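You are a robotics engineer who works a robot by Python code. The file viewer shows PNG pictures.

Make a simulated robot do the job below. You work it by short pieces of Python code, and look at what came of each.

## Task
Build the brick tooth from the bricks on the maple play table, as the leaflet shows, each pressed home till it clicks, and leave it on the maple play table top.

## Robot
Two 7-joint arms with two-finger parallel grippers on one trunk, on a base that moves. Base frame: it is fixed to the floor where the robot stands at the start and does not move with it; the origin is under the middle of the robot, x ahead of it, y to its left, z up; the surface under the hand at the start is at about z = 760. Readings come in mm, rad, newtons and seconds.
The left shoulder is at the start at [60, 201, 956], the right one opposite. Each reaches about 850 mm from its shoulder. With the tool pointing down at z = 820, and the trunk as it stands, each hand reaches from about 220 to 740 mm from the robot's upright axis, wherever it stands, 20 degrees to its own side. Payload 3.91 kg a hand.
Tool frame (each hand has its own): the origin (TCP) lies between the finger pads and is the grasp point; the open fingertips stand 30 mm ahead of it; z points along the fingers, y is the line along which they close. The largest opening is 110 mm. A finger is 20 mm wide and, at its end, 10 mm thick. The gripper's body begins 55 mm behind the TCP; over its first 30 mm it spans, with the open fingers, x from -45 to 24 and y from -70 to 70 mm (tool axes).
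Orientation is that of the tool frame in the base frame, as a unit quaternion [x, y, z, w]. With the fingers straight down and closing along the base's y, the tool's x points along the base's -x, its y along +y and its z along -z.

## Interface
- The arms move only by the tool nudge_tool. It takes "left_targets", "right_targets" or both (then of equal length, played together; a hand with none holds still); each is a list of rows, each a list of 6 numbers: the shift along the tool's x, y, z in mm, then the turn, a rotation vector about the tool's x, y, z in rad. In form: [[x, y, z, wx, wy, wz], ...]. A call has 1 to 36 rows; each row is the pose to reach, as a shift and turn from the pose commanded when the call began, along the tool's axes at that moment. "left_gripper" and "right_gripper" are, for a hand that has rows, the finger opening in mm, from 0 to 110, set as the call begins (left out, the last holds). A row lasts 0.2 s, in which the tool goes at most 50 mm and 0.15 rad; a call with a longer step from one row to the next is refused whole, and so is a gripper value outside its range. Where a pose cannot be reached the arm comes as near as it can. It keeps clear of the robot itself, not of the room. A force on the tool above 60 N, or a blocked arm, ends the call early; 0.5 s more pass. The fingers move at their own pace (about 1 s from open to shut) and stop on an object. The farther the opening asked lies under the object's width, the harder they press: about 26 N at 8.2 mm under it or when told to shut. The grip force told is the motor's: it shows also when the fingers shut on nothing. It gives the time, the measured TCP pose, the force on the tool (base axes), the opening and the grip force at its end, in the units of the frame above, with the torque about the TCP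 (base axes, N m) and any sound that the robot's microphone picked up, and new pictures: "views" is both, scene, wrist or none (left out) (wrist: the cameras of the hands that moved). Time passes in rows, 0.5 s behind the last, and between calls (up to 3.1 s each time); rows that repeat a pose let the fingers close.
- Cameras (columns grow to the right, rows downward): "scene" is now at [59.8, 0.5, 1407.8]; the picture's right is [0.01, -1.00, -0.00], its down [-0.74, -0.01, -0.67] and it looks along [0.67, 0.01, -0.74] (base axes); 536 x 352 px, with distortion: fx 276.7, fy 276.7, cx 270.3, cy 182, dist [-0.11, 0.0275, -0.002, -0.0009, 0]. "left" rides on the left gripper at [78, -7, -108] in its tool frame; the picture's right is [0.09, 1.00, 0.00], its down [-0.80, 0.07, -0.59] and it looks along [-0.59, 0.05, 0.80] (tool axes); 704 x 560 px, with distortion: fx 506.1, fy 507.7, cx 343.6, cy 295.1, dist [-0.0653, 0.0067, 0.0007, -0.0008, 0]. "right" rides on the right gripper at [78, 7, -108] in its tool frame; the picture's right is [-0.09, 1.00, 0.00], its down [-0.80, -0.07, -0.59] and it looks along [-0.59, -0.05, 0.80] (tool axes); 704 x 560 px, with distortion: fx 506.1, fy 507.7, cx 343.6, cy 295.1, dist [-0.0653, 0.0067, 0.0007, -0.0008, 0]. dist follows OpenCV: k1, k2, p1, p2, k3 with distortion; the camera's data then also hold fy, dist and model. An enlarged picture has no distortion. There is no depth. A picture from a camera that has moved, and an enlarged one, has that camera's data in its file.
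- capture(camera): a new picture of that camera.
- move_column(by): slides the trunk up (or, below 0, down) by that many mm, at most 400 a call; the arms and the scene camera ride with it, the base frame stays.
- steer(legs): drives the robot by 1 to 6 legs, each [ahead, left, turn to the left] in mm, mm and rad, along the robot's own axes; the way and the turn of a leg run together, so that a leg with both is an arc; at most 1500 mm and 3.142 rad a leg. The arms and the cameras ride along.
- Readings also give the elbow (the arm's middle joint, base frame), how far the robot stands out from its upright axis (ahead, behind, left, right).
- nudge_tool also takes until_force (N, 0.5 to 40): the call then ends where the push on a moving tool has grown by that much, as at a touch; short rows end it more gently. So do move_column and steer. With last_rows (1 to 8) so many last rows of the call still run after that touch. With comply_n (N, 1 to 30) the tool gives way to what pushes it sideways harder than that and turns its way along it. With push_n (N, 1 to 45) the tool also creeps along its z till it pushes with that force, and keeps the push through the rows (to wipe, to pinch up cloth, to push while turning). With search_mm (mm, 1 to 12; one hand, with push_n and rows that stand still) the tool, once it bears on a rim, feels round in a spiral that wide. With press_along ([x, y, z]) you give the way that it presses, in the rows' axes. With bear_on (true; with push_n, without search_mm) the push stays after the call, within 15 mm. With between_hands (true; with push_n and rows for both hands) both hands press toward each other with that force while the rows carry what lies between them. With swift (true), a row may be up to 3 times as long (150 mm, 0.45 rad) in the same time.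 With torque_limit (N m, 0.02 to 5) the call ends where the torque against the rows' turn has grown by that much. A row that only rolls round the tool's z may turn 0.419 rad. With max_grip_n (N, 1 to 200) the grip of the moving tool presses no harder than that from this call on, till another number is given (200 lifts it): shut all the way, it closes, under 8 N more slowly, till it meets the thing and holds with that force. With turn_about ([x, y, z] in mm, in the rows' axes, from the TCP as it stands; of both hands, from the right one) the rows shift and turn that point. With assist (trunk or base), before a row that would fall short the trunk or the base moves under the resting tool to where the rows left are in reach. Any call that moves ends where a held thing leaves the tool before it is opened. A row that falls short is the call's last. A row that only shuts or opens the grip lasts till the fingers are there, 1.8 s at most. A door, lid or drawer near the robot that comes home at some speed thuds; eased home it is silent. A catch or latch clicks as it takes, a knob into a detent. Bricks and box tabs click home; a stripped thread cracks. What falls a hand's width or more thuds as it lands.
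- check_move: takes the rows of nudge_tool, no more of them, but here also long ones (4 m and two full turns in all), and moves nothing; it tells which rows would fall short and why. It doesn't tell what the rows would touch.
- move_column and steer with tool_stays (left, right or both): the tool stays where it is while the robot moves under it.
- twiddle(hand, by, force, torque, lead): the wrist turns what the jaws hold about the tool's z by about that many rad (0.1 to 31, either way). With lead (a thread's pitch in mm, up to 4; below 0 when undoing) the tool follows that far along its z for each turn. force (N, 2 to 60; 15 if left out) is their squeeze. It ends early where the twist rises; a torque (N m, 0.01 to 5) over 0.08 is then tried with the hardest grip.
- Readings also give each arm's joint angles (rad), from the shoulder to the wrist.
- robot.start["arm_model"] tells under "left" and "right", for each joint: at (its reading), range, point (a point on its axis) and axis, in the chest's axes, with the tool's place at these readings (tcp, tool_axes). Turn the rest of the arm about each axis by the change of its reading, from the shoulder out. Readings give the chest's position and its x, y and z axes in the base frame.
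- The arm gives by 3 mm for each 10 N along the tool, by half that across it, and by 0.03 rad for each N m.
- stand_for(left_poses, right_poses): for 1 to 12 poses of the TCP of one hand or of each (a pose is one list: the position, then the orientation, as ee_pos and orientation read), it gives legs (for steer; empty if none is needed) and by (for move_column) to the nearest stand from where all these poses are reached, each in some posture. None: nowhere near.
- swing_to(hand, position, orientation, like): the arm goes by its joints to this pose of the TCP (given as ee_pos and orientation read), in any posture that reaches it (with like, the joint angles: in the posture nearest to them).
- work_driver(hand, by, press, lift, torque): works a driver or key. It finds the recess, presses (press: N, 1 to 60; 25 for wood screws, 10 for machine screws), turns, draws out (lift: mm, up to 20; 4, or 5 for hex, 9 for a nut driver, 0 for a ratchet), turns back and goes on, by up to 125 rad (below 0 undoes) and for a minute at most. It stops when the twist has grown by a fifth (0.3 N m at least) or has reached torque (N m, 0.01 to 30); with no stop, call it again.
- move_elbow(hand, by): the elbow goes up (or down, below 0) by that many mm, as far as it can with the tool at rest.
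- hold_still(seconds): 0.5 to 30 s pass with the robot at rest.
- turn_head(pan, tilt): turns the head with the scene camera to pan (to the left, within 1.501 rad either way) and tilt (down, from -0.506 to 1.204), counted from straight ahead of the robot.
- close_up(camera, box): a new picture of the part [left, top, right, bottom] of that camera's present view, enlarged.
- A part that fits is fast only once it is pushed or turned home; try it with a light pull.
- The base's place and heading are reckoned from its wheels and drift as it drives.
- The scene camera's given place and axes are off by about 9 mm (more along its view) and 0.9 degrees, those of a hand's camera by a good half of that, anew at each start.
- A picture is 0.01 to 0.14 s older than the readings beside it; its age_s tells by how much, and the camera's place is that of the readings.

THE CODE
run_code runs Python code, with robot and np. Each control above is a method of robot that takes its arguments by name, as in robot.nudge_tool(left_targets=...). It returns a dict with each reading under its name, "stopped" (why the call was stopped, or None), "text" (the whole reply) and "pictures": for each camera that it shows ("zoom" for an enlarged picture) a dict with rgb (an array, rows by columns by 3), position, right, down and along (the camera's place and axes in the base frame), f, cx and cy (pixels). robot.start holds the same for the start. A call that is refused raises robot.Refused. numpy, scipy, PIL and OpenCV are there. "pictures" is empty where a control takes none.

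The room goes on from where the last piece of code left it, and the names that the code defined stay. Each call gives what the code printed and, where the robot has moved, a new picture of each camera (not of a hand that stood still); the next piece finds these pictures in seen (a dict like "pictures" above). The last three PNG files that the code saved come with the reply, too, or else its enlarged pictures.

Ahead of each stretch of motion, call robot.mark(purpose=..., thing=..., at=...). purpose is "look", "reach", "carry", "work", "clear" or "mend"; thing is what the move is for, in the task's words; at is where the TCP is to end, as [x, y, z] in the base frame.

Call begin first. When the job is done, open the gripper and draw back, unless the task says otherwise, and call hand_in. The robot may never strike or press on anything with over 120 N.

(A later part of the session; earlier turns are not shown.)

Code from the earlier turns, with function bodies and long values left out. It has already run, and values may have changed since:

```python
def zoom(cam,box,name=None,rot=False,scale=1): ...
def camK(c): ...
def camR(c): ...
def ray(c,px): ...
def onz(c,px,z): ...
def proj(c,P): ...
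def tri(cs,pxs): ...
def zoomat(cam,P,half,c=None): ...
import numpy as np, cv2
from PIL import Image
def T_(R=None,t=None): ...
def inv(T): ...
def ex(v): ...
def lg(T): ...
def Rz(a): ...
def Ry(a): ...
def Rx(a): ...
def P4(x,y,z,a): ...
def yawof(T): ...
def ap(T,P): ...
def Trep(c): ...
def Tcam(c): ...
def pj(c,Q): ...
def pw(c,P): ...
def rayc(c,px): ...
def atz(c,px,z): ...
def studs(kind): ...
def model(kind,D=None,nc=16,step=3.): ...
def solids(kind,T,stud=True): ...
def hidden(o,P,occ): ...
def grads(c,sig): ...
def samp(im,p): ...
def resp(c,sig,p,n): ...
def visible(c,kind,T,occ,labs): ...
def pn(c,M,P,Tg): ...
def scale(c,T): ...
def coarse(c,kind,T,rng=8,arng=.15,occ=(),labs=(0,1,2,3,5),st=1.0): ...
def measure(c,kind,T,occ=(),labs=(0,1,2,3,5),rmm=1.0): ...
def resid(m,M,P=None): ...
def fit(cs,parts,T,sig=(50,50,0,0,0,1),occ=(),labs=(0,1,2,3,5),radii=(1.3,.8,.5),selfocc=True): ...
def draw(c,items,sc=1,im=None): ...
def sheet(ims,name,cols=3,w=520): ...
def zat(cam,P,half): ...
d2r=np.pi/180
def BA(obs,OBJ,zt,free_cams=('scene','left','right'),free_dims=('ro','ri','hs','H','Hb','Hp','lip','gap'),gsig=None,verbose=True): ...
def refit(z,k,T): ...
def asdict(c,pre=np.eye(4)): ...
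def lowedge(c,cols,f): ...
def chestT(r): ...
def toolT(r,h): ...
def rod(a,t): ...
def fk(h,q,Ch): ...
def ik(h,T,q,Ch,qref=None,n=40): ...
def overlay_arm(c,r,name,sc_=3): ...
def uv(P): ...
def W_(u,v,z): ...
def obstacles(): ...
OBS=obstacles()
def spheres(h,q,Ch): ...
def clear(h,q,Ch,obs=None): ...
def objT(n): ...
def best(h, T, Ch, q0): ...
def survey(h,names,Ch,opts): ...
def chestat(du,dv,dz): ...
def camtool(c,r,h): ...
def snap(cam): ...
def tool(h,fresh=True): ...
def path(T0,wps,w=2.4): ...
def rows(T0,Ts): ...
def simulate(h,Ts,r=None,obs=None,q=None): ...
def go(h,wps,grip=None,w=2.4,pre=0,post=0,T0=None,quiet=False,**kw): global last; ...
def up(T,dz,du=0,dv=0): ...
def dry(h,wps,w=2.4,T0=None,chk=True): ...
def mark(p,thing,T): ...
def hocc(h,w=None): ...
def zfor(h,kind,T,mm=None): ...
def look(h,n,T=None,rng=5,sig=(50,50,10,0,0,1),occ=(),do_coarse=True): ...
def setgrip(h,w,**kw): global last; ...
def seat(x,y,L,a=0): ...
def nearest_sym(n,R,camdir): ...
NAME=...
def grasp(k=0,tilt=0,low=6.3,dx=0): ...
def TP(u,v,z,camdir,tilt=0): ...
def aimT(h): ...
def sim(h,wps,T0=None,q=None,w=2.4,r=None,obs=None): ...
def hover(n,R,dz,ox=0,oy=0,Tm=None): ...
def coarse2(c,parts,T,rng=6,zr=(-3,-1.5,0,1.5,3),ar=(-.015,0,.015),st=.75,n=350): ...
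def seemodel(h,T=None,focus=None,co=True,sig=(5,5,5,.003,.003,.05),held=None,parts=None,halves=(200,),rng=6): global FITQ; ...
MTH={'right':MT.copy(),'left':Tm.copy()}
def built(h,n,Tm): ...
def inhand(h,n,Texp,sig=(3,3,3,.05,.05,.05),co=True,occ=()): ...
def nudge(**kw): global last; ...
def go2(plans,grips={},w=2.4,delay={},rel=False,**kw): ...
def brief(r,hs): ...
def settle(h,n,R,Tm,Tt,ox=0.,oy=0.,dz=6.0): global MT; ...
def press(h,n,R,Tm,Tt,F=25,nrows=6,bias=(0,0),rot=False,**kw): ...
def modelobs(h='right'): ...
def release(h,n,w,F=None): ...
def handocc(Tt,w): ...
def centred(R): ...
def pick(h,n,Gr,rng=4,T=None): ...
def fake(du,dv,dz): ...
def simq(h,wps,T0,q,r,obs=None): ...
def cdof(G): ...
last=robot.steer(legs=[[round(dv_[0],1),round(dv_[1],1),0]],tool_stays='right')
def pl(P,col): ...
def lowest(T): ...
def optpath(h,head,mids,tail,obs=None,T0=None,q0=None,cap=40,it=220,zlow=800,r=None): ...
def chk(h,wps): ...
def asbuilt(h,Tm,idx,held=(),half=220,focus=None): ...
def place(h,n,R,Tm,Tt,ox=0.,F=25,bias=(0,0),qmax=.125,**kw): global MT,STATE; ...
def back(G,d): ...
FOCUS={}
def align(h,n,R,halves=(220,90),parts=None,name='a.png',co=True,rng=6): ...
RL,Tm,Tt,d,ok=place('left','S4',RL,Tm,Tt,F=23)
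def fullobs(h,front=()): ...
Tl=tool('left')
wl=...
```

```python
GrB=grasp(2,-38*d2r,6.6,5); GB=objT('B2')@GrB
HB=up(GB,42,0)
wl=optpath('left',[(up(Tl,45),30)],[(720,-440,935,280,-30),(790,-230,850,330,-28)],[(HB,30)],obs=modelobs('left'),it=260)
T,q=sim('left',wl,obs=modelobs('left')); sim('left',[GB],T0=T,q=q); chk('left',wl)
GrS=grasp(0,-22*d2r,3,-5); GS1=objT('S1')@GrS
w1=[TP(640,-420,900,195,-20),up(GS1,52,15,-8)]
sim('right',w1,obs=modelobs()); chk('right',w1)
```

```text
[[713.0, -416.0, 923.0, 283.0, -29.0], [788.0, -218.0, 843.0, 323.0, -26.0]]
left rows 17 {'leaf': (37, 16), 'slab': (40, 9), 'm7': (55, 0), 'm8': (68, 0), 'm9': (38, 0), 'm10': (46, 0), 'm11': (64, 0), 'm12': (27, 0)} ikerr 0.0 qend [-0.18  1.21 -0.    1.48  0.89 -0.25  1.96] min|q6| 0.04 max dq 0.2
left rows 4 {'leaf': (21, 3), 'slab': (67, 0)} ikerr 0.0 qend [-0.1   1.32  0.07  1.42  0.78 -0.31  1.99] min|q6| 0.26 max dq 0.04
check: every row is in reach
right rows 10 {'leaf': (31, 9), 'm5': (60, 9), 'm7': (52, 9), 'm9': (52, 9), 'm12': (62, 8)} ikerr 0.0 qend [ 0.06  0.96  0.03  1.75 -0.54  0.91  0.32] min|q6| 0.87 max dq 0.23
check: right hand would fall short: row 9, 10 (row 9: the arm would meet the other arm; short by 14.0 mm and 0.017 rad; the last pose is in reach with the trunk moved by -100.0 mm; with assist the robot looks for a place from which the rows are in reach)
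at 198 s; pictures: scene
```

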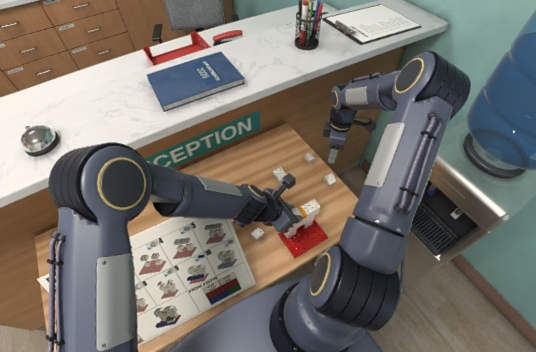

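```python
release('left','S4',56)
Tl=tool('left'); wl[0]=(up(Tl,45),30)
mark('reach',NAME['S1'],GS1)
go2({'left':wl,'right':w1},delay={'right':10})
RH=pick('right','S1',GrS,rng=6)
MT=MTH['right']; T0=tool('right')
w2=[(up(T0,60,25,-10),30),TP(605,-440,945,230,-22),hover('S1',RH,38,10,10),(hover('S1',RH,15,7),20)]
sim('right',w2,obs=modelobs()); assert chk('right',w2)
mark('carry',NAME['S1'],hover('S1',RH,0))
go2({'right':w2})
RH,Tm,Tt,d=align('right','S1',RH,rng=7)
```

```text
t 198.9   left [581.3, -330.1, 895.0] F [0.4, -0.7, 0.6] Tq [0.02, 0.02, 0.02] w 55.7 g 0.1 q [-0.72  1.23  0.19  1.65  0.87  0.06  1.47]
t 203.3   left [834.1, 23.3, 835.1] F [-0.2, -0.6, 0.1] Tq [0.01, 0.01, -0.02] w 55.7 g 0.1 q [-0.17  1.21 -0.    1.5   0.82 -0.26  2.02]
t 203.3   right [639.8, -243.5, 844.7] F [0.1, 0.1, 0.1] Tq [0.01, 0.02, 0.03] w 56.0 g 0.0 q [ 0.06  0.96  0.02  1.76 -0.55  0.9   0.33]
   left rows 17 err [-2.53 -1.05 -0.8 ] [-0.07  0.26  0.16] {'leaf': 35, 'slab': 61}
   right rows 20 err [ 0.68 -0.76  1.44] [ 0.23 -0.13  0.11] {'leaf': 31}
S1 [ 615.76 -237.19  757.91] yaw 16.96 (0.031, 108) moved [-1.71  1.27  0.21]
t 204.5   right [623.2, -236.0, 794.7] F [0.4, 0.0, 0.9] Tq [0.0, 0.02, 0.03] w 56.0 g 0.2 q [ 0.06  1.09 -0.01  1.75 -0.57  0.78  0.36]
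   right rows 4 err [-0.76 -0.87  0.31] [-0.14  0.28 -0.16] {'leaf': 40}
in hand S1 off [ 0.59  0.09 -0.2 ] [-0.02 -0.31 -0.24] (0.032, 130)
t 205.7   right [623.6, -236.0, 794.7] F [-1.1, -0.3, 2.4] Tq [0.0, 0.07, 0.01] w 30.5 g 26.1 q [ 0.05  1.08 -0.02  1.76 -0.58  0.77  0.37]
in hand S1 off [ 0.03 -0.1  -0.63] [ 0.01 -0.16 -0.15] (0.056, 100)
in tool [-8.04 -0.1  36.71]
right rows 16 {'leaf': (34, 2), 'm0': (49, 0), 'm3': (46, 0), 'm5': (46, 0), 'm7': (43, 0), 'm8': (67, 15), 'm9': (47, 0), 'm10': (49, 15), 'm11': (50, 15), 'm12': (34, 15)} ikerr 0.0 qend [ 0.18  0.54 -0.01  2.31 -1.43  0.73 -0.43] min|q6| 0.73 max dq 0.13
check: every row is in reach
t 209.3   right [588.1, -374.4, 910.8] F [0.3, 0.1, 0.6] Tq [0.0, 0.0, 0.01] w 30.5 g 25.6 q [ 0.18  0.53 -0.    2.31 -1.41  0.73 -0.44]
   right rows 16 err [-1.39 -0.1  -0.3 ] [-0.1  -0.24  0.12] {}
model moved [3.03 1.98 0.85] [0.16 0.03 0.07] (0.093, 652)
in hand S1 off [-0.07  0.05  0.42] [-0.02  0.03 -0.02] (0.065, 98)
brick vs seat (mm) [ 2.46 -1.68 14.22] deg [-0.19  0.18 -0.24]
at 209 s; pictures: scene, right, left, a.png
```

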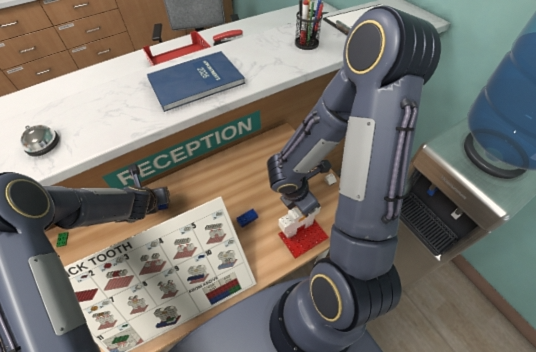

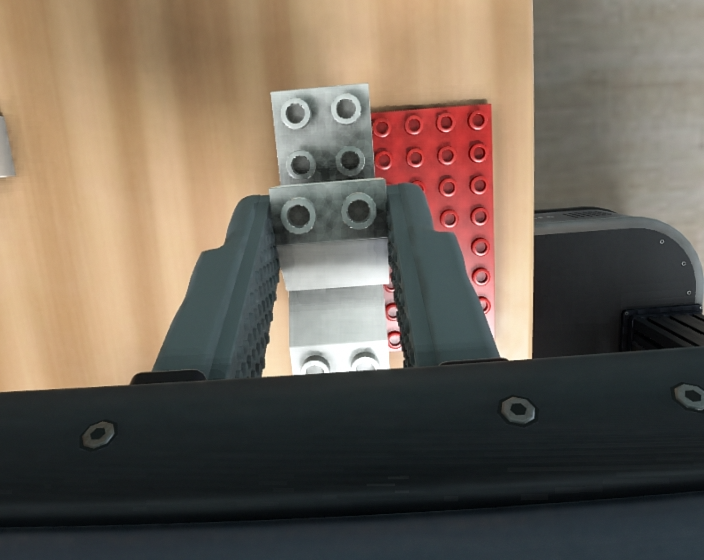

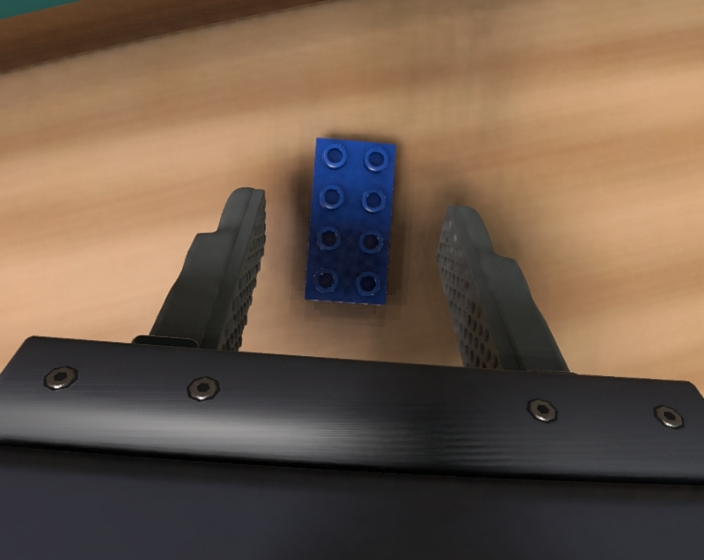

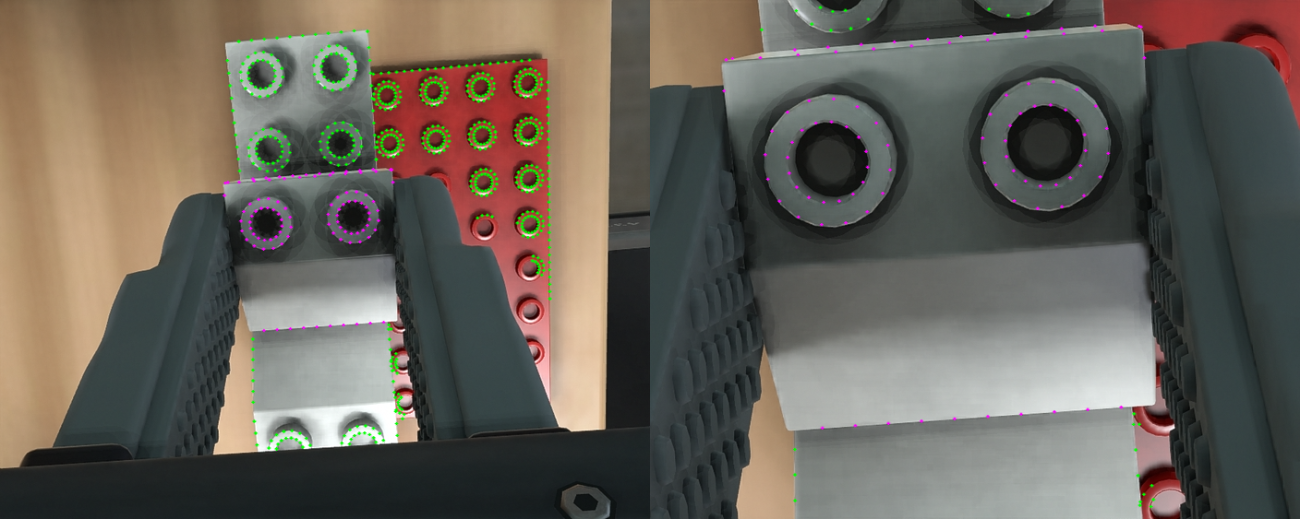

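```python
RH,Tm,Tt,d,ok=place('right','S1',RH,Tm,Tt,ox=.5,F=23,bias=(.1,0))
```

```text
t 210.2   right [589.3, -372.9, 902.4] F [0.1, -0.8, 0.1] Tq [0.01, -0.01, -0.02] w 30.5 g 25.9 q [ 0.17  0.57 -0.01  2.31 -1.46  0.72 -0.39]
model moved [ 0.49 -1.4  -1.08] [-0.12  0.01  0.06] (0.089, 653)
in hand S1 off [-0.02  0.04  0.26] [-0.02  0.06  0.02] (0.069, 97)
brick vs seat (mm) [1.15 0.5  6.38] deg [ 0.19 -0.07  0.22]
t 211.6   right [588.7, -370.2, 896.9] F [-1.3, -0.4, 20.9] Tq [-0.23, -0.03, 0.07] w 30.5 g 26.1 q [ 0.16  0.6  -0.02  2.31 -1.5   0.73 -0.34]
  > heard: click
model moved [0.01 1.18 0.75] [ 0.08  0.   -0.21] (0.087, 663)
in hand S1 off [ 0.09 -0.13  0.37] [ 0.02 -0.96 -0.03] (0.099, 97)
brick vs seat (mm) [0.15 0.05 0.24] deg [0.23 0.05 0.19]
CLICK
at 212 s; pictures: scene, right, a.png
```

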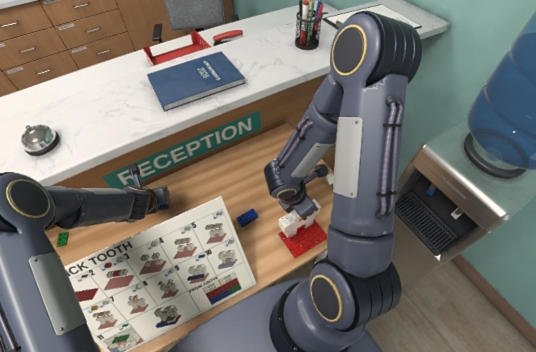

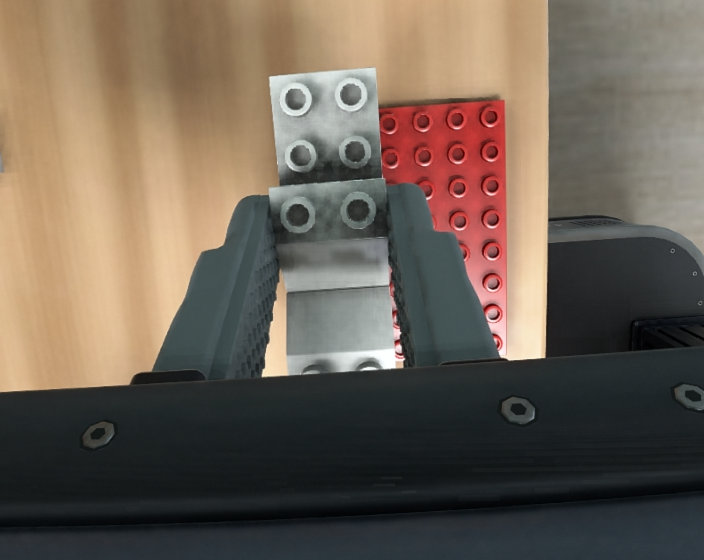

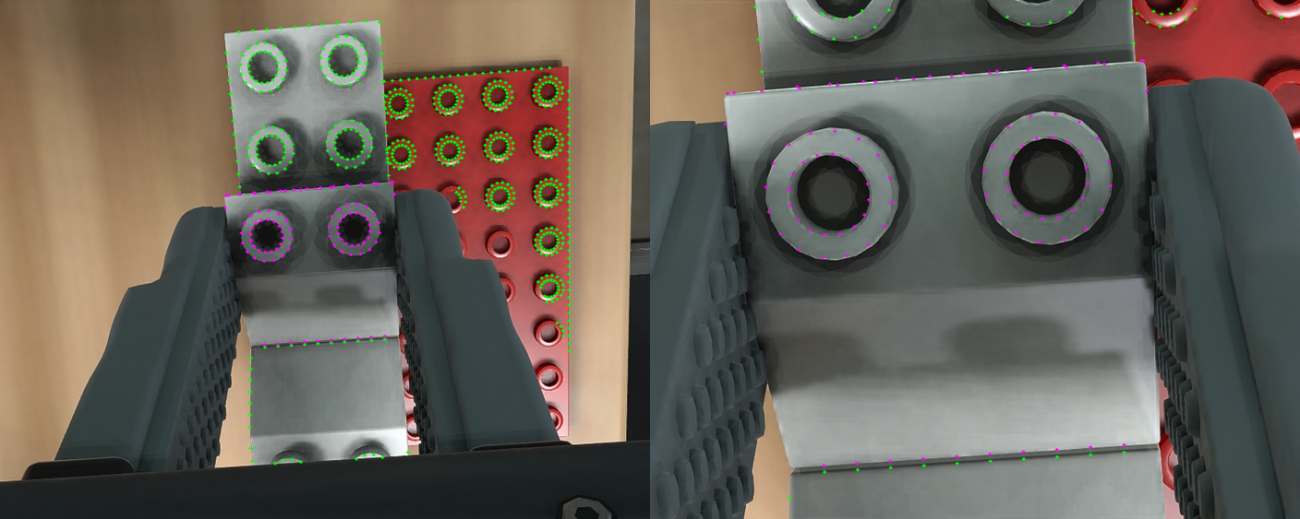

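```python
built('right','S1',Tm)
release('right','S1',56)
Gr3=grasp(2,0,2.8,2); G3=objT('S3')@Gr3; Tr=tool('right')
w1=[(up(Tr,42),30),TP(640,-580,915,270,-8),up(G3,52)]
sim('right',w1,obs=modelobs()); assert chk('right',w1)
mark('reach',NAME['S3'],G3)
go2({'right':w1})
RH=pick('right','S3',Gr3,rng=6)
MT=MTH['right']; T0=tool('right')
w2=[(up(T0,55,-10),35),hover('S3',RH,36,25,35),(hover('S3',RH,14,8),20)]
sim('right',w2,obs=modelobs())
mark('carry',NAME['S3'],hover('S3',RH,0))
go2({'right':w2})
RH,Tm,Tt,d=align('right','S3',RH,rng=7)
```

```text
t 213.3   right [587.6, -371.8, 898.3] F [0.3, -0.1, -0.5] Tq [0.02, -0.02, -0.01] w 56.0 g 0.1 q [ 0.16  0.6  -0.02  2.31 -1.49  0.73 -0.34]
right rows 11 {'slab': (34, 10), 'm7': (58, 0), 'm8': (58, 0), 'm9': (44, 0), 'm10': (41, 0), 'm11': (44, 0), 'm12': (27, 0), 'm13': (27, 0)} ikerr 0.0 qend [ 0.72  1.04  0.27  1.01 -0.63  0.99 -1.85] min|q6| 0.68 max dq 0.26
check: every row is in reach
t 216.6   right [824.6, -534.7, 845.6] F [-0.3, -0.2, -0.7] Tq [-0.02, -0.02, -0.02] w 56.0 g 0.0 q [ 0.72  1.03  0.27  1.02 -0.63  0.99 -1.84]
   right rows 11 err [-0.28 -0.47 -0.41] [ 0.02 -0.15  0.08] {'slab': 35}
S3 [ 824.89 -535.31  758.04] yaw -81.89 (0.06, 109) moved [0.19 1.71 0.34]
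t 218.0   right [824.4, -534.6, 791.6] F [-0.3, -1.0, -0.4] Tq [0.01, -0.01, 0.03] w 56.0 g 0.0 q [ 0.73  1.14  0.24  0.97 -0.65  0.92 -1.84]
   right rows 4 err [-0.32  0.29  1.82] [-0.01  0.35 -0.01] {'slab': 58}
in hand S3 off [-0.36 -0.01  0.46] [ 0.06  0.08 -0.01] (0.073, 118)
t 219.3   right [824.2, -534.5, 791.1] F [0.1, -0.2, -0.2] Tq [0.02, 0.0, 0.0] w 30.7 g 26.7 q [ 0.73  1.14  0.24  0.96 -0.65  0.92 -1.84]
in hand S3 off [-0.79  0.1   0.89] [-0.02  0.1   0.13] (0.066, 97)
in tool [ 0.85 -0.1  33.24]
right rows 11 {'slab': (48, 1), 'm8': (66, 10), 'm10': (56, 10), 'm11': (48, 10), 'm12': (55, 10), 'm13': (35, 9)} ikerr 0.0 qend [ 0.66  0.42  0.14  2.17 -0.81  0.51 -1.39] min|q6| 0.51 max dq 0.2
t 222.1   right [594.6, -416.9, 909.0] F [0.2, 0.4, -0.1] Tq [0.0, 0.02, 0.03] w 30.7 g 26.0 q [ 0.68  0.41  0.16  2.17 -0.82  0.52 -1.38]
   right rows 11 err [ 0.21 -0.1   0.03] [-0.13  0.12  0.04] {}
model moved [-0.62  0.97 -0.72] [-0.03 -0.14 -0.06] (0.085, 717)
in hand S3 off [0.03 0.03 0.03] [0.   0.05 0.01] (0.077, 97)
brick vs seat (mm) [ 9.18 -0.93 14.6 ] deg [-0.1   0.06  0.03]
at 222 s; pictures: scene, right, a.png
```

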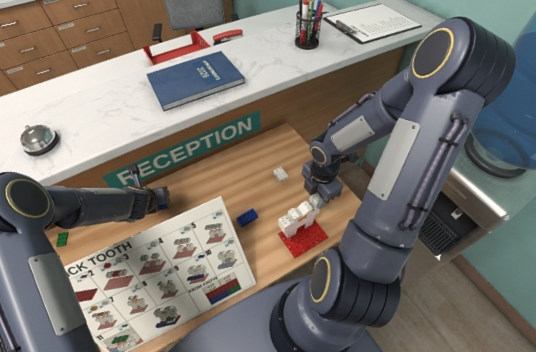

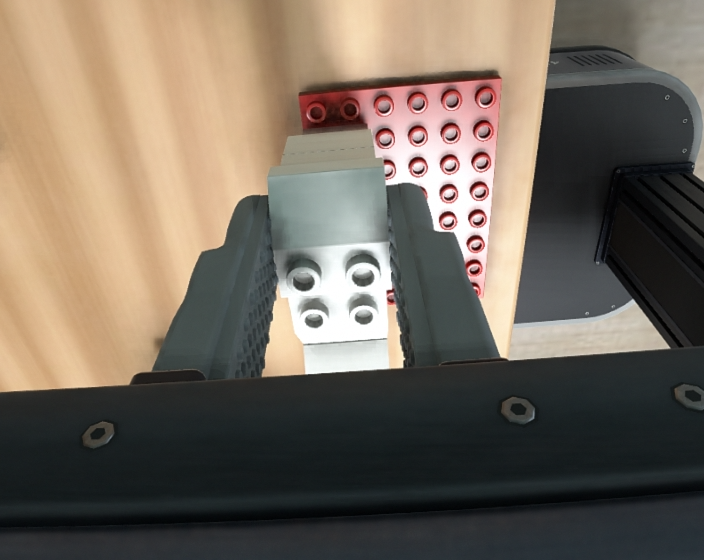

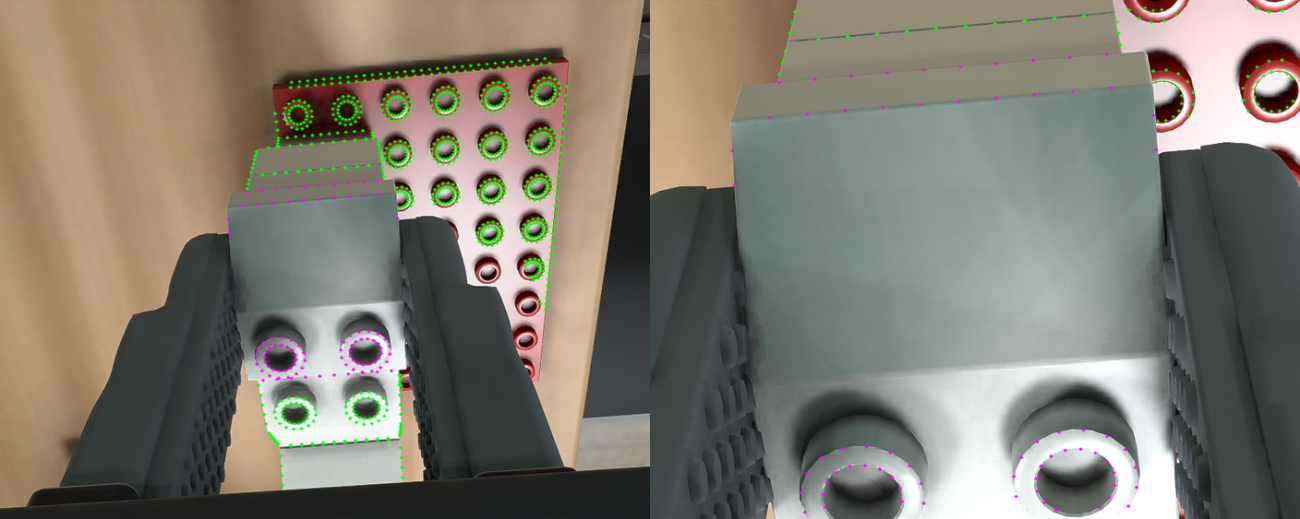

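```python
RH,Tm,Tt,d,ok=place('right','S3',RH,Tm,Tt,ox=.5,F=23,bias=(.3,0))
```

```text
t 222.9   right [592.9, -407.6, 900.0] F [0.1, 0.0, 0.4] Tq [-0.02, -0.01, -0.02] w 30.7 g 25.9 q [ 0.64  0.45  0.14  2.18 -0.86  0.49 -1.31]
model moved [-0.65 -0.41 -0.15] [-0.07  0.03  0.03] (0.083, 790)
in hand S3 off [ 0.05 -0.01  0.03] [-0.   -0.01  0.01] (0.066, 98)
brick vs seat (mm) [0.19 0.04 6.2 ] deg [-0.11  0.04 -0.02]
t 224.3   right [595.3, -407.2, 898.1] F [-1.0, -2.3, 20.7] Tq [0.07, 0.14, -0.03] w 30.7 g 26.6 q [ 0.64  0.46  0.13  2.17 -0.87  0.49 -1.31]
model moved [ 0.64 -0.13  0.23] [ 0.03  0.06 -0.01] (0.081, 761)
in hand S3 off [0.01 0.   0.03] [-0.    0.07 -0.06] (0.066, 98)
brick vs seat (mm) [0.86 0.61 4.2 ] deg [-0.08  0.02 -0.08]
NO CLICK
at 224 s; pictures: scene, right, a.png
```

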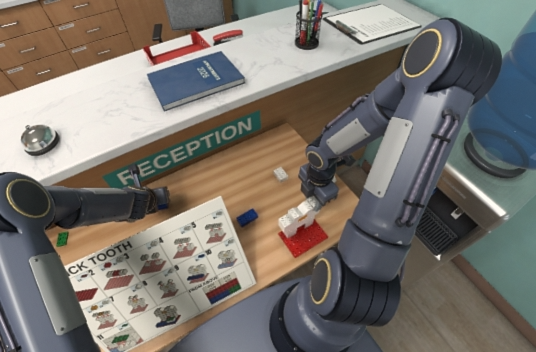

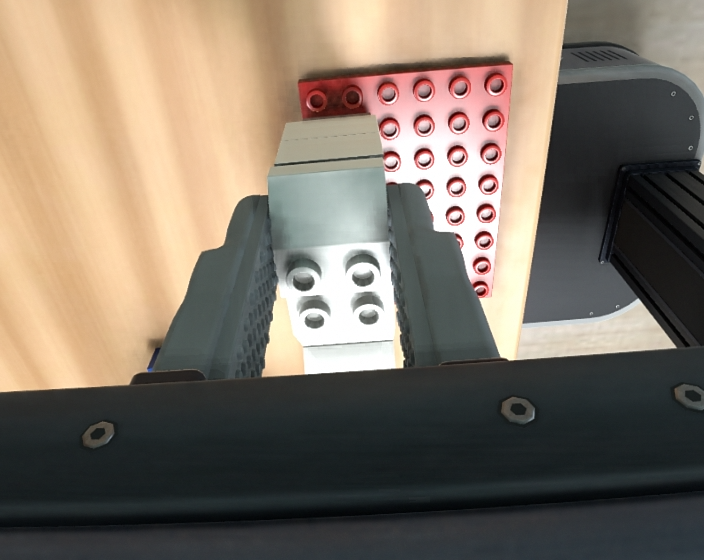

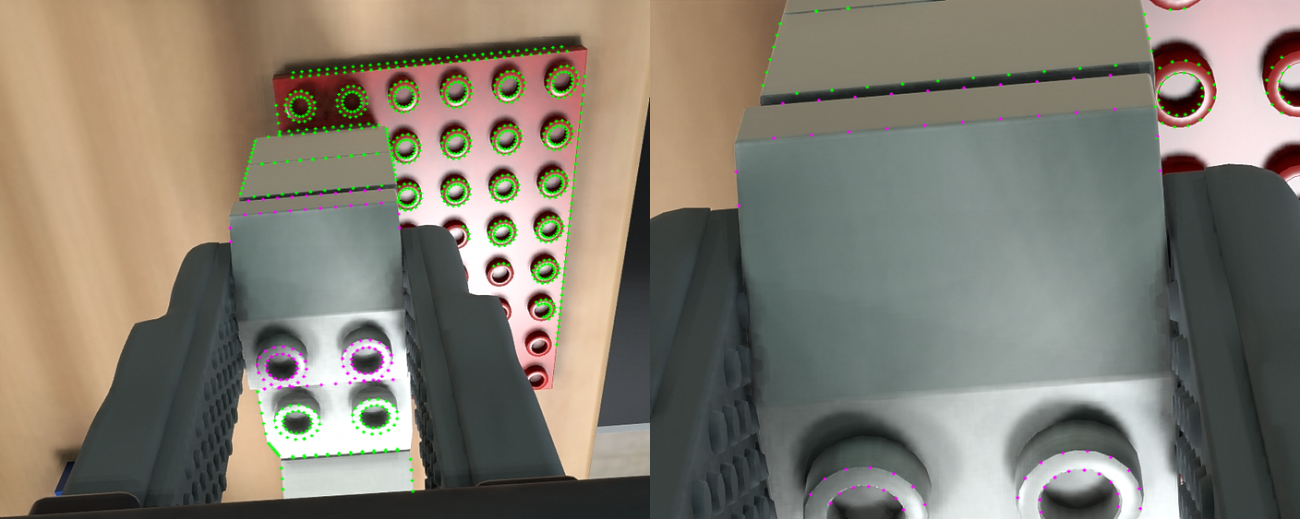

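```python
def retry(h,n,R,Tm,Tt,d,F=23,bias=(0,0),lift=1.4):
    global MT
    deep=(.29 if h=='right' else .33)*last[h+'_force'][2]
    A=T_(None,[0,0,-deep])@Tt
    T1=T_(None,[0,0,lift])@Tt; T2=T_(None,Tm[:3,:3]@np.array([bias[0]-d[0],bias[1]-d[1],lift]))@Tt
    mark('mend',NAME[n],hover(n,R,0,0,0,Tm))
    nudge(**{h+'_targets':rows(A,[T1,T2])}); brief(last,[h])
    MT=Tm; R,Tm,Tt,d=align(h,n,R,rng=3)
    global STATE; STATE=(R,Tm,Tt,d)
    assert np.abs(d[:2]).max()<1.6
    ok=press(h,n,R,Tm,Tt,F=F,bias=bias)
    MT=Tm; R,Tm,Tt,d=align(h,n,R,rng=3); print('CLICK' if ok else 'NO CLICK')
    return R,Tm,Tt,d,ok
RH,Tm,Tt,d,ok=retry('right','S3',RH,Tm,Tt,d,bias=(-.1,-.1))
```

```text
t 225.8   right [593.5, -406.6, 897.4] F [-0.5, 0.7, -0.2] Tq [0.0, 0.02, -0.01] w 30.7 g 25.9 q [ 0.63  0.45  0.13  2.18 -0.87  0.48 -1.31]
model moved [-0.86 -0.26  0.4 ] [-0.02 -0.04 -0.08] (0.085, 773)
in hand S3 off [0.01 0.01 0.04] [0.01 0.04 0.01] (0.066, 98)
brick vs seat (mm) [ 0.1  -0.02  3.99] deg [-0.09  0.17  0.2 ]
t 227.3   right [592.6, -407.2, 894.4] F [-3.8, -1.3, 21.7] Tq [-0.04, 0.17, -0.01] w 30.7 g 25.3 q [ 0.62  0.47  0.12  2.18 -0.89  0.47 -1.29]
  > heard: click
model moved [-0.46 -0.3  -1.23] [-0.08  0.07 -0.13] (0.086, 778)
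in hand S3 off [-0.11  0.   -0.07] [-0.01  0.04  0.02] (0.064, 96)
brick vs seat (mm) [0.04 0.01 0.13] deg [-0.03 -0.03  0.21]
CLICK
at 227 s; pictures: scene, right, a.png
```

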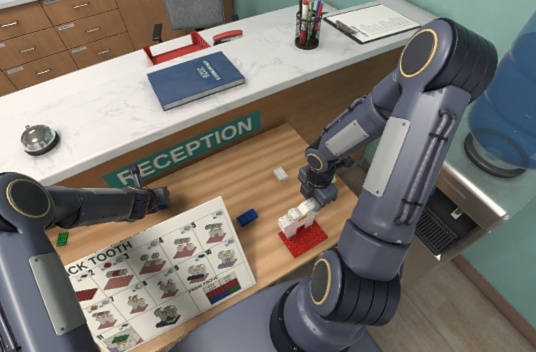

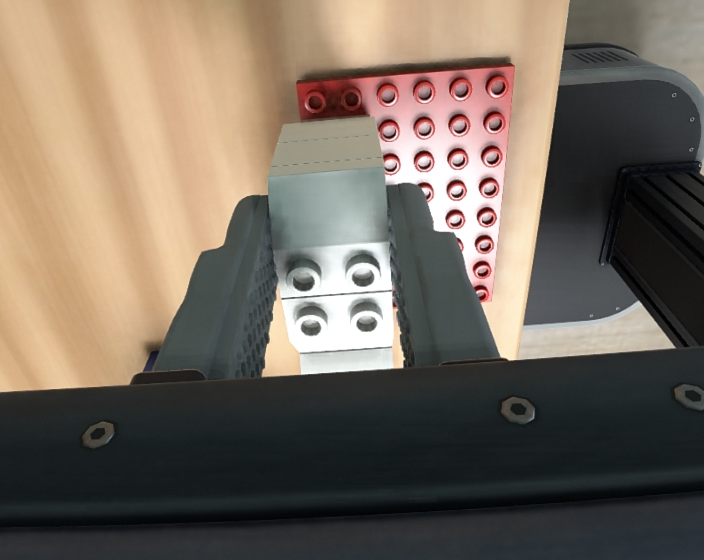

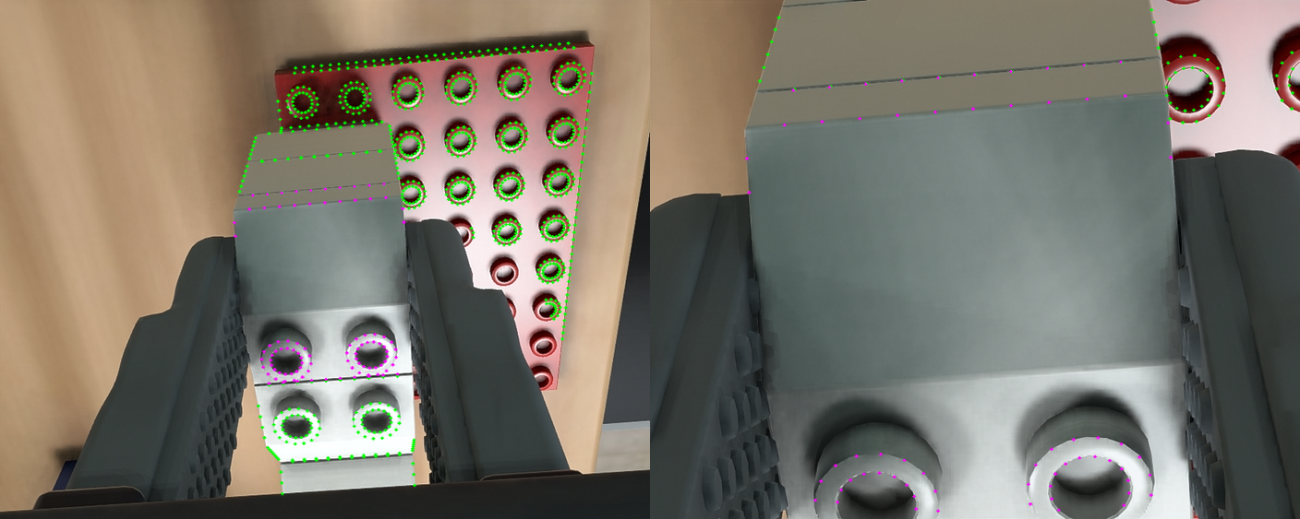

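```python
built('right','S3',Tm)
Gr2=grasp(2,0,3.2,2); G2=objT('S2')@Gr2; Tr=tool('right')
w1=[(up(Tr,42),30),up(G2,130,-10,30),up(G2,52)]
T,q=sim('right',w1,obs=modelobs()); T,q=sim('right',[G2],T0=T,q=q,obs=modelobs())
R_=inv(Gr2); MT=MTH['right']
w2=[(up(G2,60),35),TP(610,-500,940,135),hover('S2',R_,40,-6,20),(hover('S2',R_,14,-8),20)]
sim('right',w2,T0=T,q=q,obs=modelobs())
```

```text
right rows 17 {'m7': (69, 0), 'm8': (59, 0), 'm9': (67, 0), 'm10': (47, 0), 'm11': (42, 0), 'm12': (46, 0), 'm13': (28, 0), 'm14': (28, 0)} ikerr 0.0 qend [ 0.7   0.78 -0.06  1.49 -0.36  0.66 -0.47] min|q6| 0.49 max dq 0.09
right rows 4 {} ikerr 0.0 qend [ 0.72  0.91 -0.07  1.44 -0.37  0.58 -0.46] min|q6| 0.58 max dq 0.04
right rows 17 {'leaf': (48, 14), 'm7': (68, 16), 'm9': (50, 16), 'm10': (57, 16), 'm12': (36, 16), 'm13': (53, 11), 'm14': (55, 10)} ikerr 0.0 qend [-0.32  0.57 -0.6   2.3  -0.12  0.3   1.51] min|q6| 0.3 max dq 0.19
at 227 s; pictures: none, as the robot has not moved
```

```python
release('right','S3',56)
Tr=tool('right'); w1[0]=(up(Tr,42),30)
mark('reach',NAME['S2'],G2)
go2({'right':w1})
RH=pick('right','S2',Gr2,rng=6)
T0=tool('right')
w2=[(up(T0,60),35),TP(610,-500,940,135),hover('S2',RH,40,-6,20),(hover('S2',RH,14,-8),20)]
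assert chk('right',w2)
mark('carry',NAME['S2'],hover('S2',RH,0))
go2({'right':w2})
RH,Tm,Tt,d=align('right','S2',RH,rng=7)
```

```text
t 228.8   right [592.6, -407.6, 894.9] F [0.4, -0.7, -0.5] Tq [0.0, 0.04, 0.0] w 55.3 g 0.1 q [ 0.63  0.46  0.12  2.18 -0.88  0.47 -1.29]
t 233.3   right [709.6, -556.3, 843.6] F [-0.3, 0.1, 0.2] Tq [0.03, -0.03, -0.01] w 55.3 g 0.1 q [ 0.69  0.78 -0.07  1.49 -0.34  0.66 -0.48]
   right rows 17 err [ 0.54 -1.68 -0.3 ] [-0.25  0.05  0.01] {}
S2 [ 705.13 -553.73  758.06] yaw -171.93 (0.041, 108) moved [-1.13  0.4   0.36]
t 234.6   right [708.5, -551.6, 791.7] F [0.0, 0.3, 0.1] Tq [-0.03, -0.01, 0.01] w 55.3 g 0.1 q [ 0.71  0.9  -0.09  1.46 -0.35  0.56 -0.47]
   right rows 4 err [-1.38  2.19  0.51] [ 0.12 -0.4  -0.08] {}
in hand S2 off [0.04 1.32 0.09] [ 0.01 -0.04 -0.12] (0.051, 118)
t 235.6   right [708.0, -551.5, 791.7] F [-0.3, -0.1, -0.1] Tq [0.04, 0.02, 0.01] w 30.9 g 26.0 q [ 0.7   0.9  -0.1   1.46 -0.35  0.56 -0.46]
in hand S2 off [0.01 0.07 0.17] [ 0.06 -0.17 -0.01] (0.059, 100)
in tool [ 2.05 -0.07 34.74]
check: every row is in reach
t 239.3   right [579.7, -306.1, 906.2] F [-0.4, 0.9, 0.2] Tq [0.0, -0.03, 0.0] w 30.9 g 25.7 q [-0.35  0.57 -0.62  2.3  -0.1   0.29  1.49]
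   right rows 17 err [ 0.07 -0.89  2.27] [ 0.03 -0.16 -0.04] {'leaf': 49}
model moved [ 2.69 -1.16  0.23] [0.02 0.11 0.09] (0.074, 696)
in hand S2 off [ 0.02  0.07 -0.09] [ 0.    0.06 -0.03] (0.035, 100)
brick vs seat (mm) [-10.85   0.31  11.28] deg [-0.06 -0.34 -0.07]
at 239 s; pictures: scene, right, a.png
```

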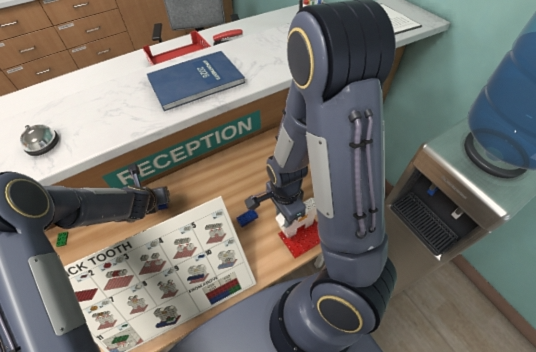

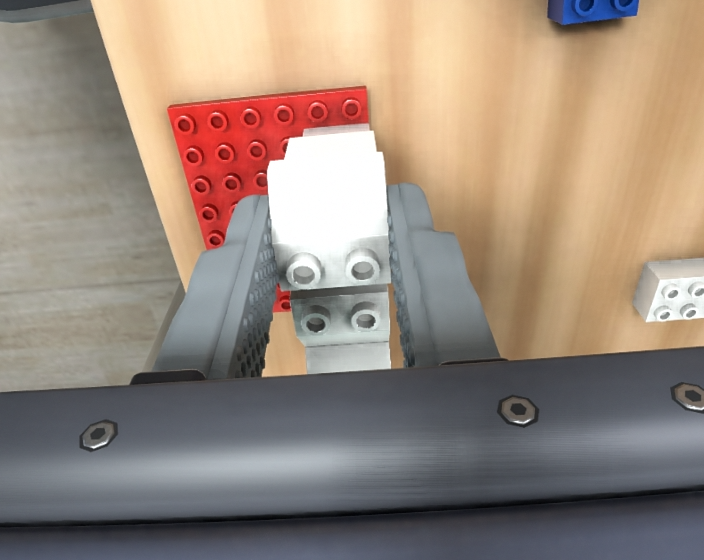

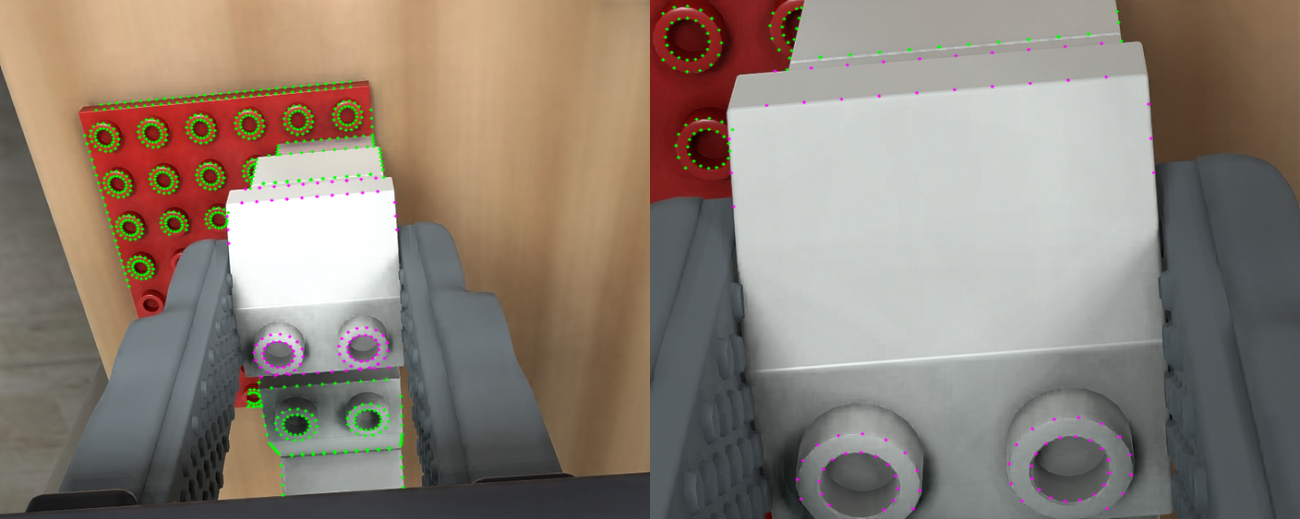

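```python
RH,Tm,Tt,d,ok=place('right','S2',RH,Tm,Tt,ox=-.2,F=23,bias=(0,-.1))
```

```text
t 240.2   right [580.5, -316.3, 901.5] F [-0.6, -0.4, 0.7] Tq [0.01, -0.01, -0.01] w 30.9 g 26.1 q [-0.28  0.57 -0.6   2.3  -0.1   0.27  1.45]
model moved [-0.46  2.58  1.71] [0.14 0.03 0.08] (0.078, 740)
in hand S2 off [-0.01  0.   -0.01] [0.01 0.03 0.01] (0.032, 100)
brick vs seat (mm) [-0.45 -0.19  6.06] deg [ 0.16  0.05 -0.1 ]
t 241.6   right [580.6, -317.0, 894.1] F [-1.2, -1.4, 22.9] Tq [-0.02, 0.04, 0.02] w 30.9 g 25.7 q [-0.26  0.59 -0.59  2.29 -0.1   0.25  1.44]
  > heard: click
model moved [-0.11 -3.18 -0.69] [-0.15 -0.11 -0.25] (0.069, 702)
in hand S2 off [ 0.05 -0.    0.1 ] [0.01 0.01 0.04] (0.036, 93)
brick vs seat (mm) [ 0.19  0.03 -0.25] deg [0.25 0.06 0.11]
CLICK
at 242 s; pictures: scene, right, a.png
```

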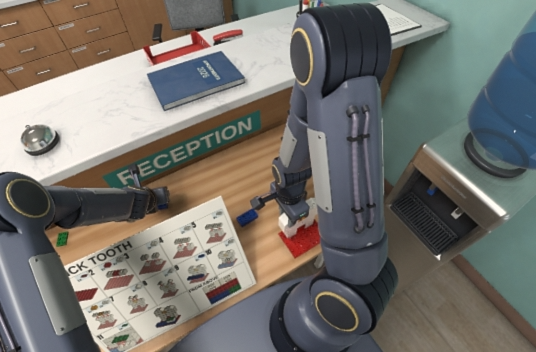

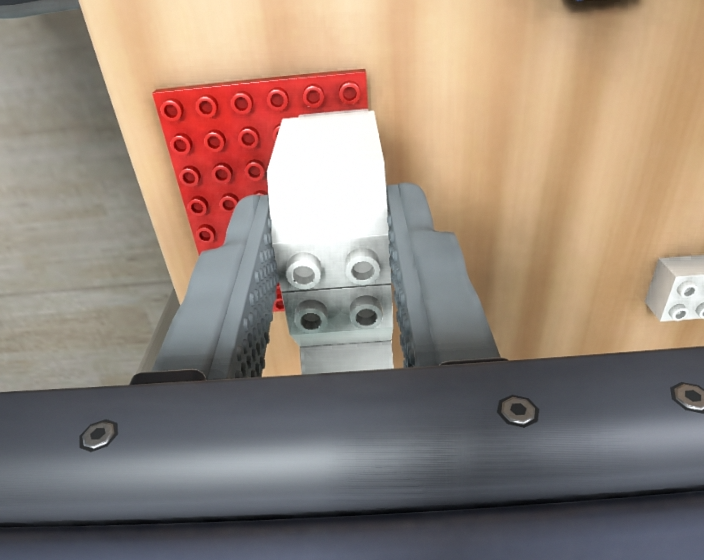

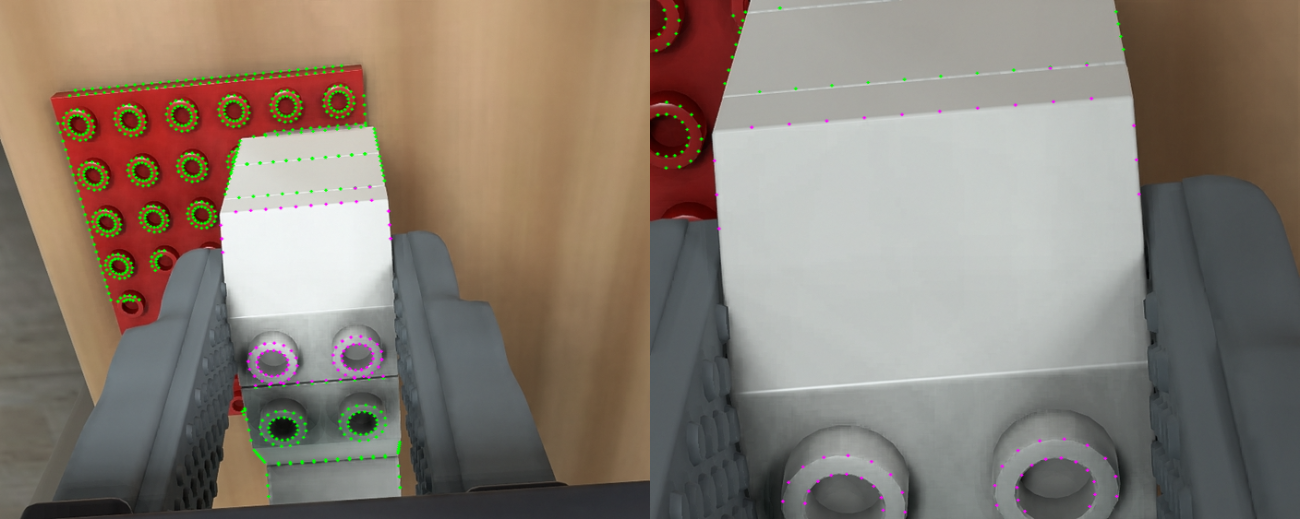

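```python
built('right','S2',Tm); MT=MTH['right']
Tr=tool('right')
for k in(1,3):
    GrB1=grasp(k,10*d2r,6.6,1); GB1=objT('B1')@GrB1; print(k,cdof(GB1))
    if abs(cdof(GB1)-180)<30: break
w1=[(up(Tr,42),30),TP(650,-385,930,150,5),up(GB1,52,12,-6)]
T,q=sim('right',w1,obs=fullobs('right')); T,q=sim('right',[GB1],T0=T,q=q,obs=fullobs('right'))
R_=nearest_sym('B1',inv(GrB1),180)
w2=[(up(GB1,60,15,-15),35),TP(630,-420,950,180,10),hover('B1',R_,140,0,-14),hover('B1',R_,40,0,-8),(hover('B1',R_,14,0,-3),20)]
T,q=sim('right',w2,T0=T,q=q,obs=fullobs('right')); sim('right',[hover('B1',R_,0)],T0=T,q=q,obs=fullobs('right'))
seq=[up(Tr,42),w1[1],w1[2],GB1]+[p[0] if isinstance(p,tuple) else p for p in w2]+[hover('B1',R_,-8)]
print(robot.check_move(right_targets=rows(Tr,seq))['text'])
```

```text
1 3.16777457937608
3 183.1677745793761
right rows 16 {'leaf': (31, 15), 'm_mid': (40, 0), 'm_top': (28, 0)} ikerr 0.0 qend [-0.19  0.86 -0.32  1.99 -0.63  0.17  0.55] min|q6| 0.17 max dq 0.1
right rows 4 {'leaf': (28, 3), 'm_low': (69, 3), 'm_mid': (30, 3), 'm_top': (32, 3)} ikerr 0.0 qend [-0.24  1.04 -0.41  1.98 -0.62 -0.01  0.6 ] min|q6| 0.01 max dq 0.06
right rows 15 {'leaf': (29, 0), 'm_low': (45, 14), 'm_mid': (23, 14), 'm_top': (20, 14)} ikerr 0.0 qend [ 0.18  0.86 -0.72  2.42 -0.76 -0.5   0.14] min|q6| 0.01 max dq 0.28
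right rows 3 {'m_low': (42, 2), 'm_mid': (17, 2), 'm_top': (17, 2)} ikerr 0.0 qend [ 0.19  0.92 -0.71  2.39 -0.73 -0.53  0.14] min|q6| 0.51 max dq 0.02
every row is in reach
at 242 s; pictures: scene
```

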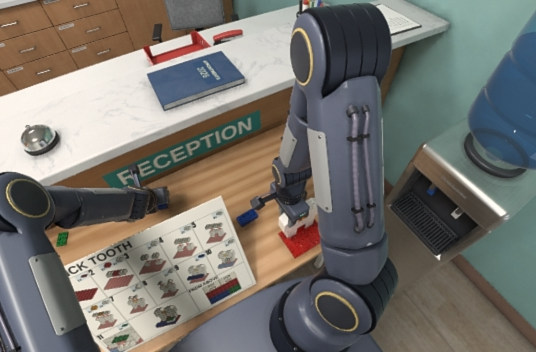

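```python
release('right','S2',56)
Tr=tool('right'); w1[0]=(up(Tr,42),30)
mark('reach',NAME['B1'],GB1)
go2({'right':w1},{'right':88})
RH=pick('right','B1',GrB1,rng=6)
RH=nearest_sym('B1',RH,180); T0=tool('right')
w2=[(up(T0,60,15,-15),35),TP(630,-420,955,180,10),hover('B1',RH,145,0,-16),hover('B1',RH,45,0,-9),(hover('B1',RH,14,0,-3),20)]
Ts=path(T0,w2); print([ (ap(inv(MT),(T@RH)[:3,3])).round().tolist() for T in Ts])
sim('right',w2,obs=fullobs('right')); chk('right',w2)
z=zfor('right','24',T0@RH); Image.fromarray(draw(z,[('24',T0@RH,[],(255,0,255))])).save('a.png')
```

```text
t 244.1   right [580.3, -316.9, 893.8] F [-0.2, 0.3, 0.2] Tq [-0.03, 0.0, -0.01] w 55.8 g 0.1 q [-0.25  0.59 -0.58  2.29 -0.1   0.24  1.44]
t 247.8   right [690.2, -232.8, 849.8] F [-0.4, 0.6, 0.7] Tq [0.0, -0.03, -0.03] w 87.8 g 0.0 q [-0.22  0.86 -0.34  2.   -0.61  0.15  0.54]
   right rows 16 err [ 0.15  0.31 -0.24] [ 0.16 -0.15  0.07] {'leaf': 28}
B1 [ 682.17 -227.83  758.37] yaw 101.35 (0.038, 328) moved [0.63 0.67 0.67]
t 248.9   right [677.5, -228.5, 797.3] F [-0.5, 0.0, -0.5] Tq [-0.01, -0.01, 0.01] w 87.8 g 0.0 q [-0.26  1.04 -0.42  1.99 -0.59 -0.02  0.57]
   right rows 4 err [ 0.41 -0.77 -0.18] [0.09 0.04 0.1 ] {'leaf': 26}
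in hand B1 off [ 0.42 -0.41  0.07] [-0.05 -0.   -0.  ] (0.054, 337)
t 250.2   right [677.5, -228.2, 797.6] F [-0.7, -0.2, 2.8] Tq [0.02, -0.08, 0.01] w 62.3 g 25.5 q [-0.26  1.04 -0.41  1.99 -0.59 -0.01  0.57]
in hand B1 off [-0.16  0.46 -0.26] [-0.12  0.08 -0.12] (0.056, 321)
in tool [ 2.52 -0.16 40.02]
[[-118.0, 149.0, 8.0], [-112.0, 154.0, 30.0], [-97.0, 157.0, 63.0], [-74.0, 153.0, 97.0], [-46.0, 144.0, 130.0], [-23.0, 122.0, 150.0], [-7.0, 86.0, 156.0], [5.0, 42.0, 154.0], [18.0, -1.0, 153.0], [28.0, -32.0, 140.0], [32.0, -44.0, 109.0], [32.0, -42.0, 69.0], [32.0, -38.0, 39.0], [32.0, -36.0, 25.0], [32.0, -35.0, 20.0]]
right rows 15 {'leaf': (29, 0), 'm_low': (45, 14), 'm_mid': (23, 14), 'm_top': (19, 14)} ikerr 0.0 qend [ 0.21  0.83 -0.69  2.42 -0.74 -0.47  0.1 ] min|q6| 0.0 max dq 0.28
check: every row is in reach
at 250 s; pictures: scene, right, a.png
```

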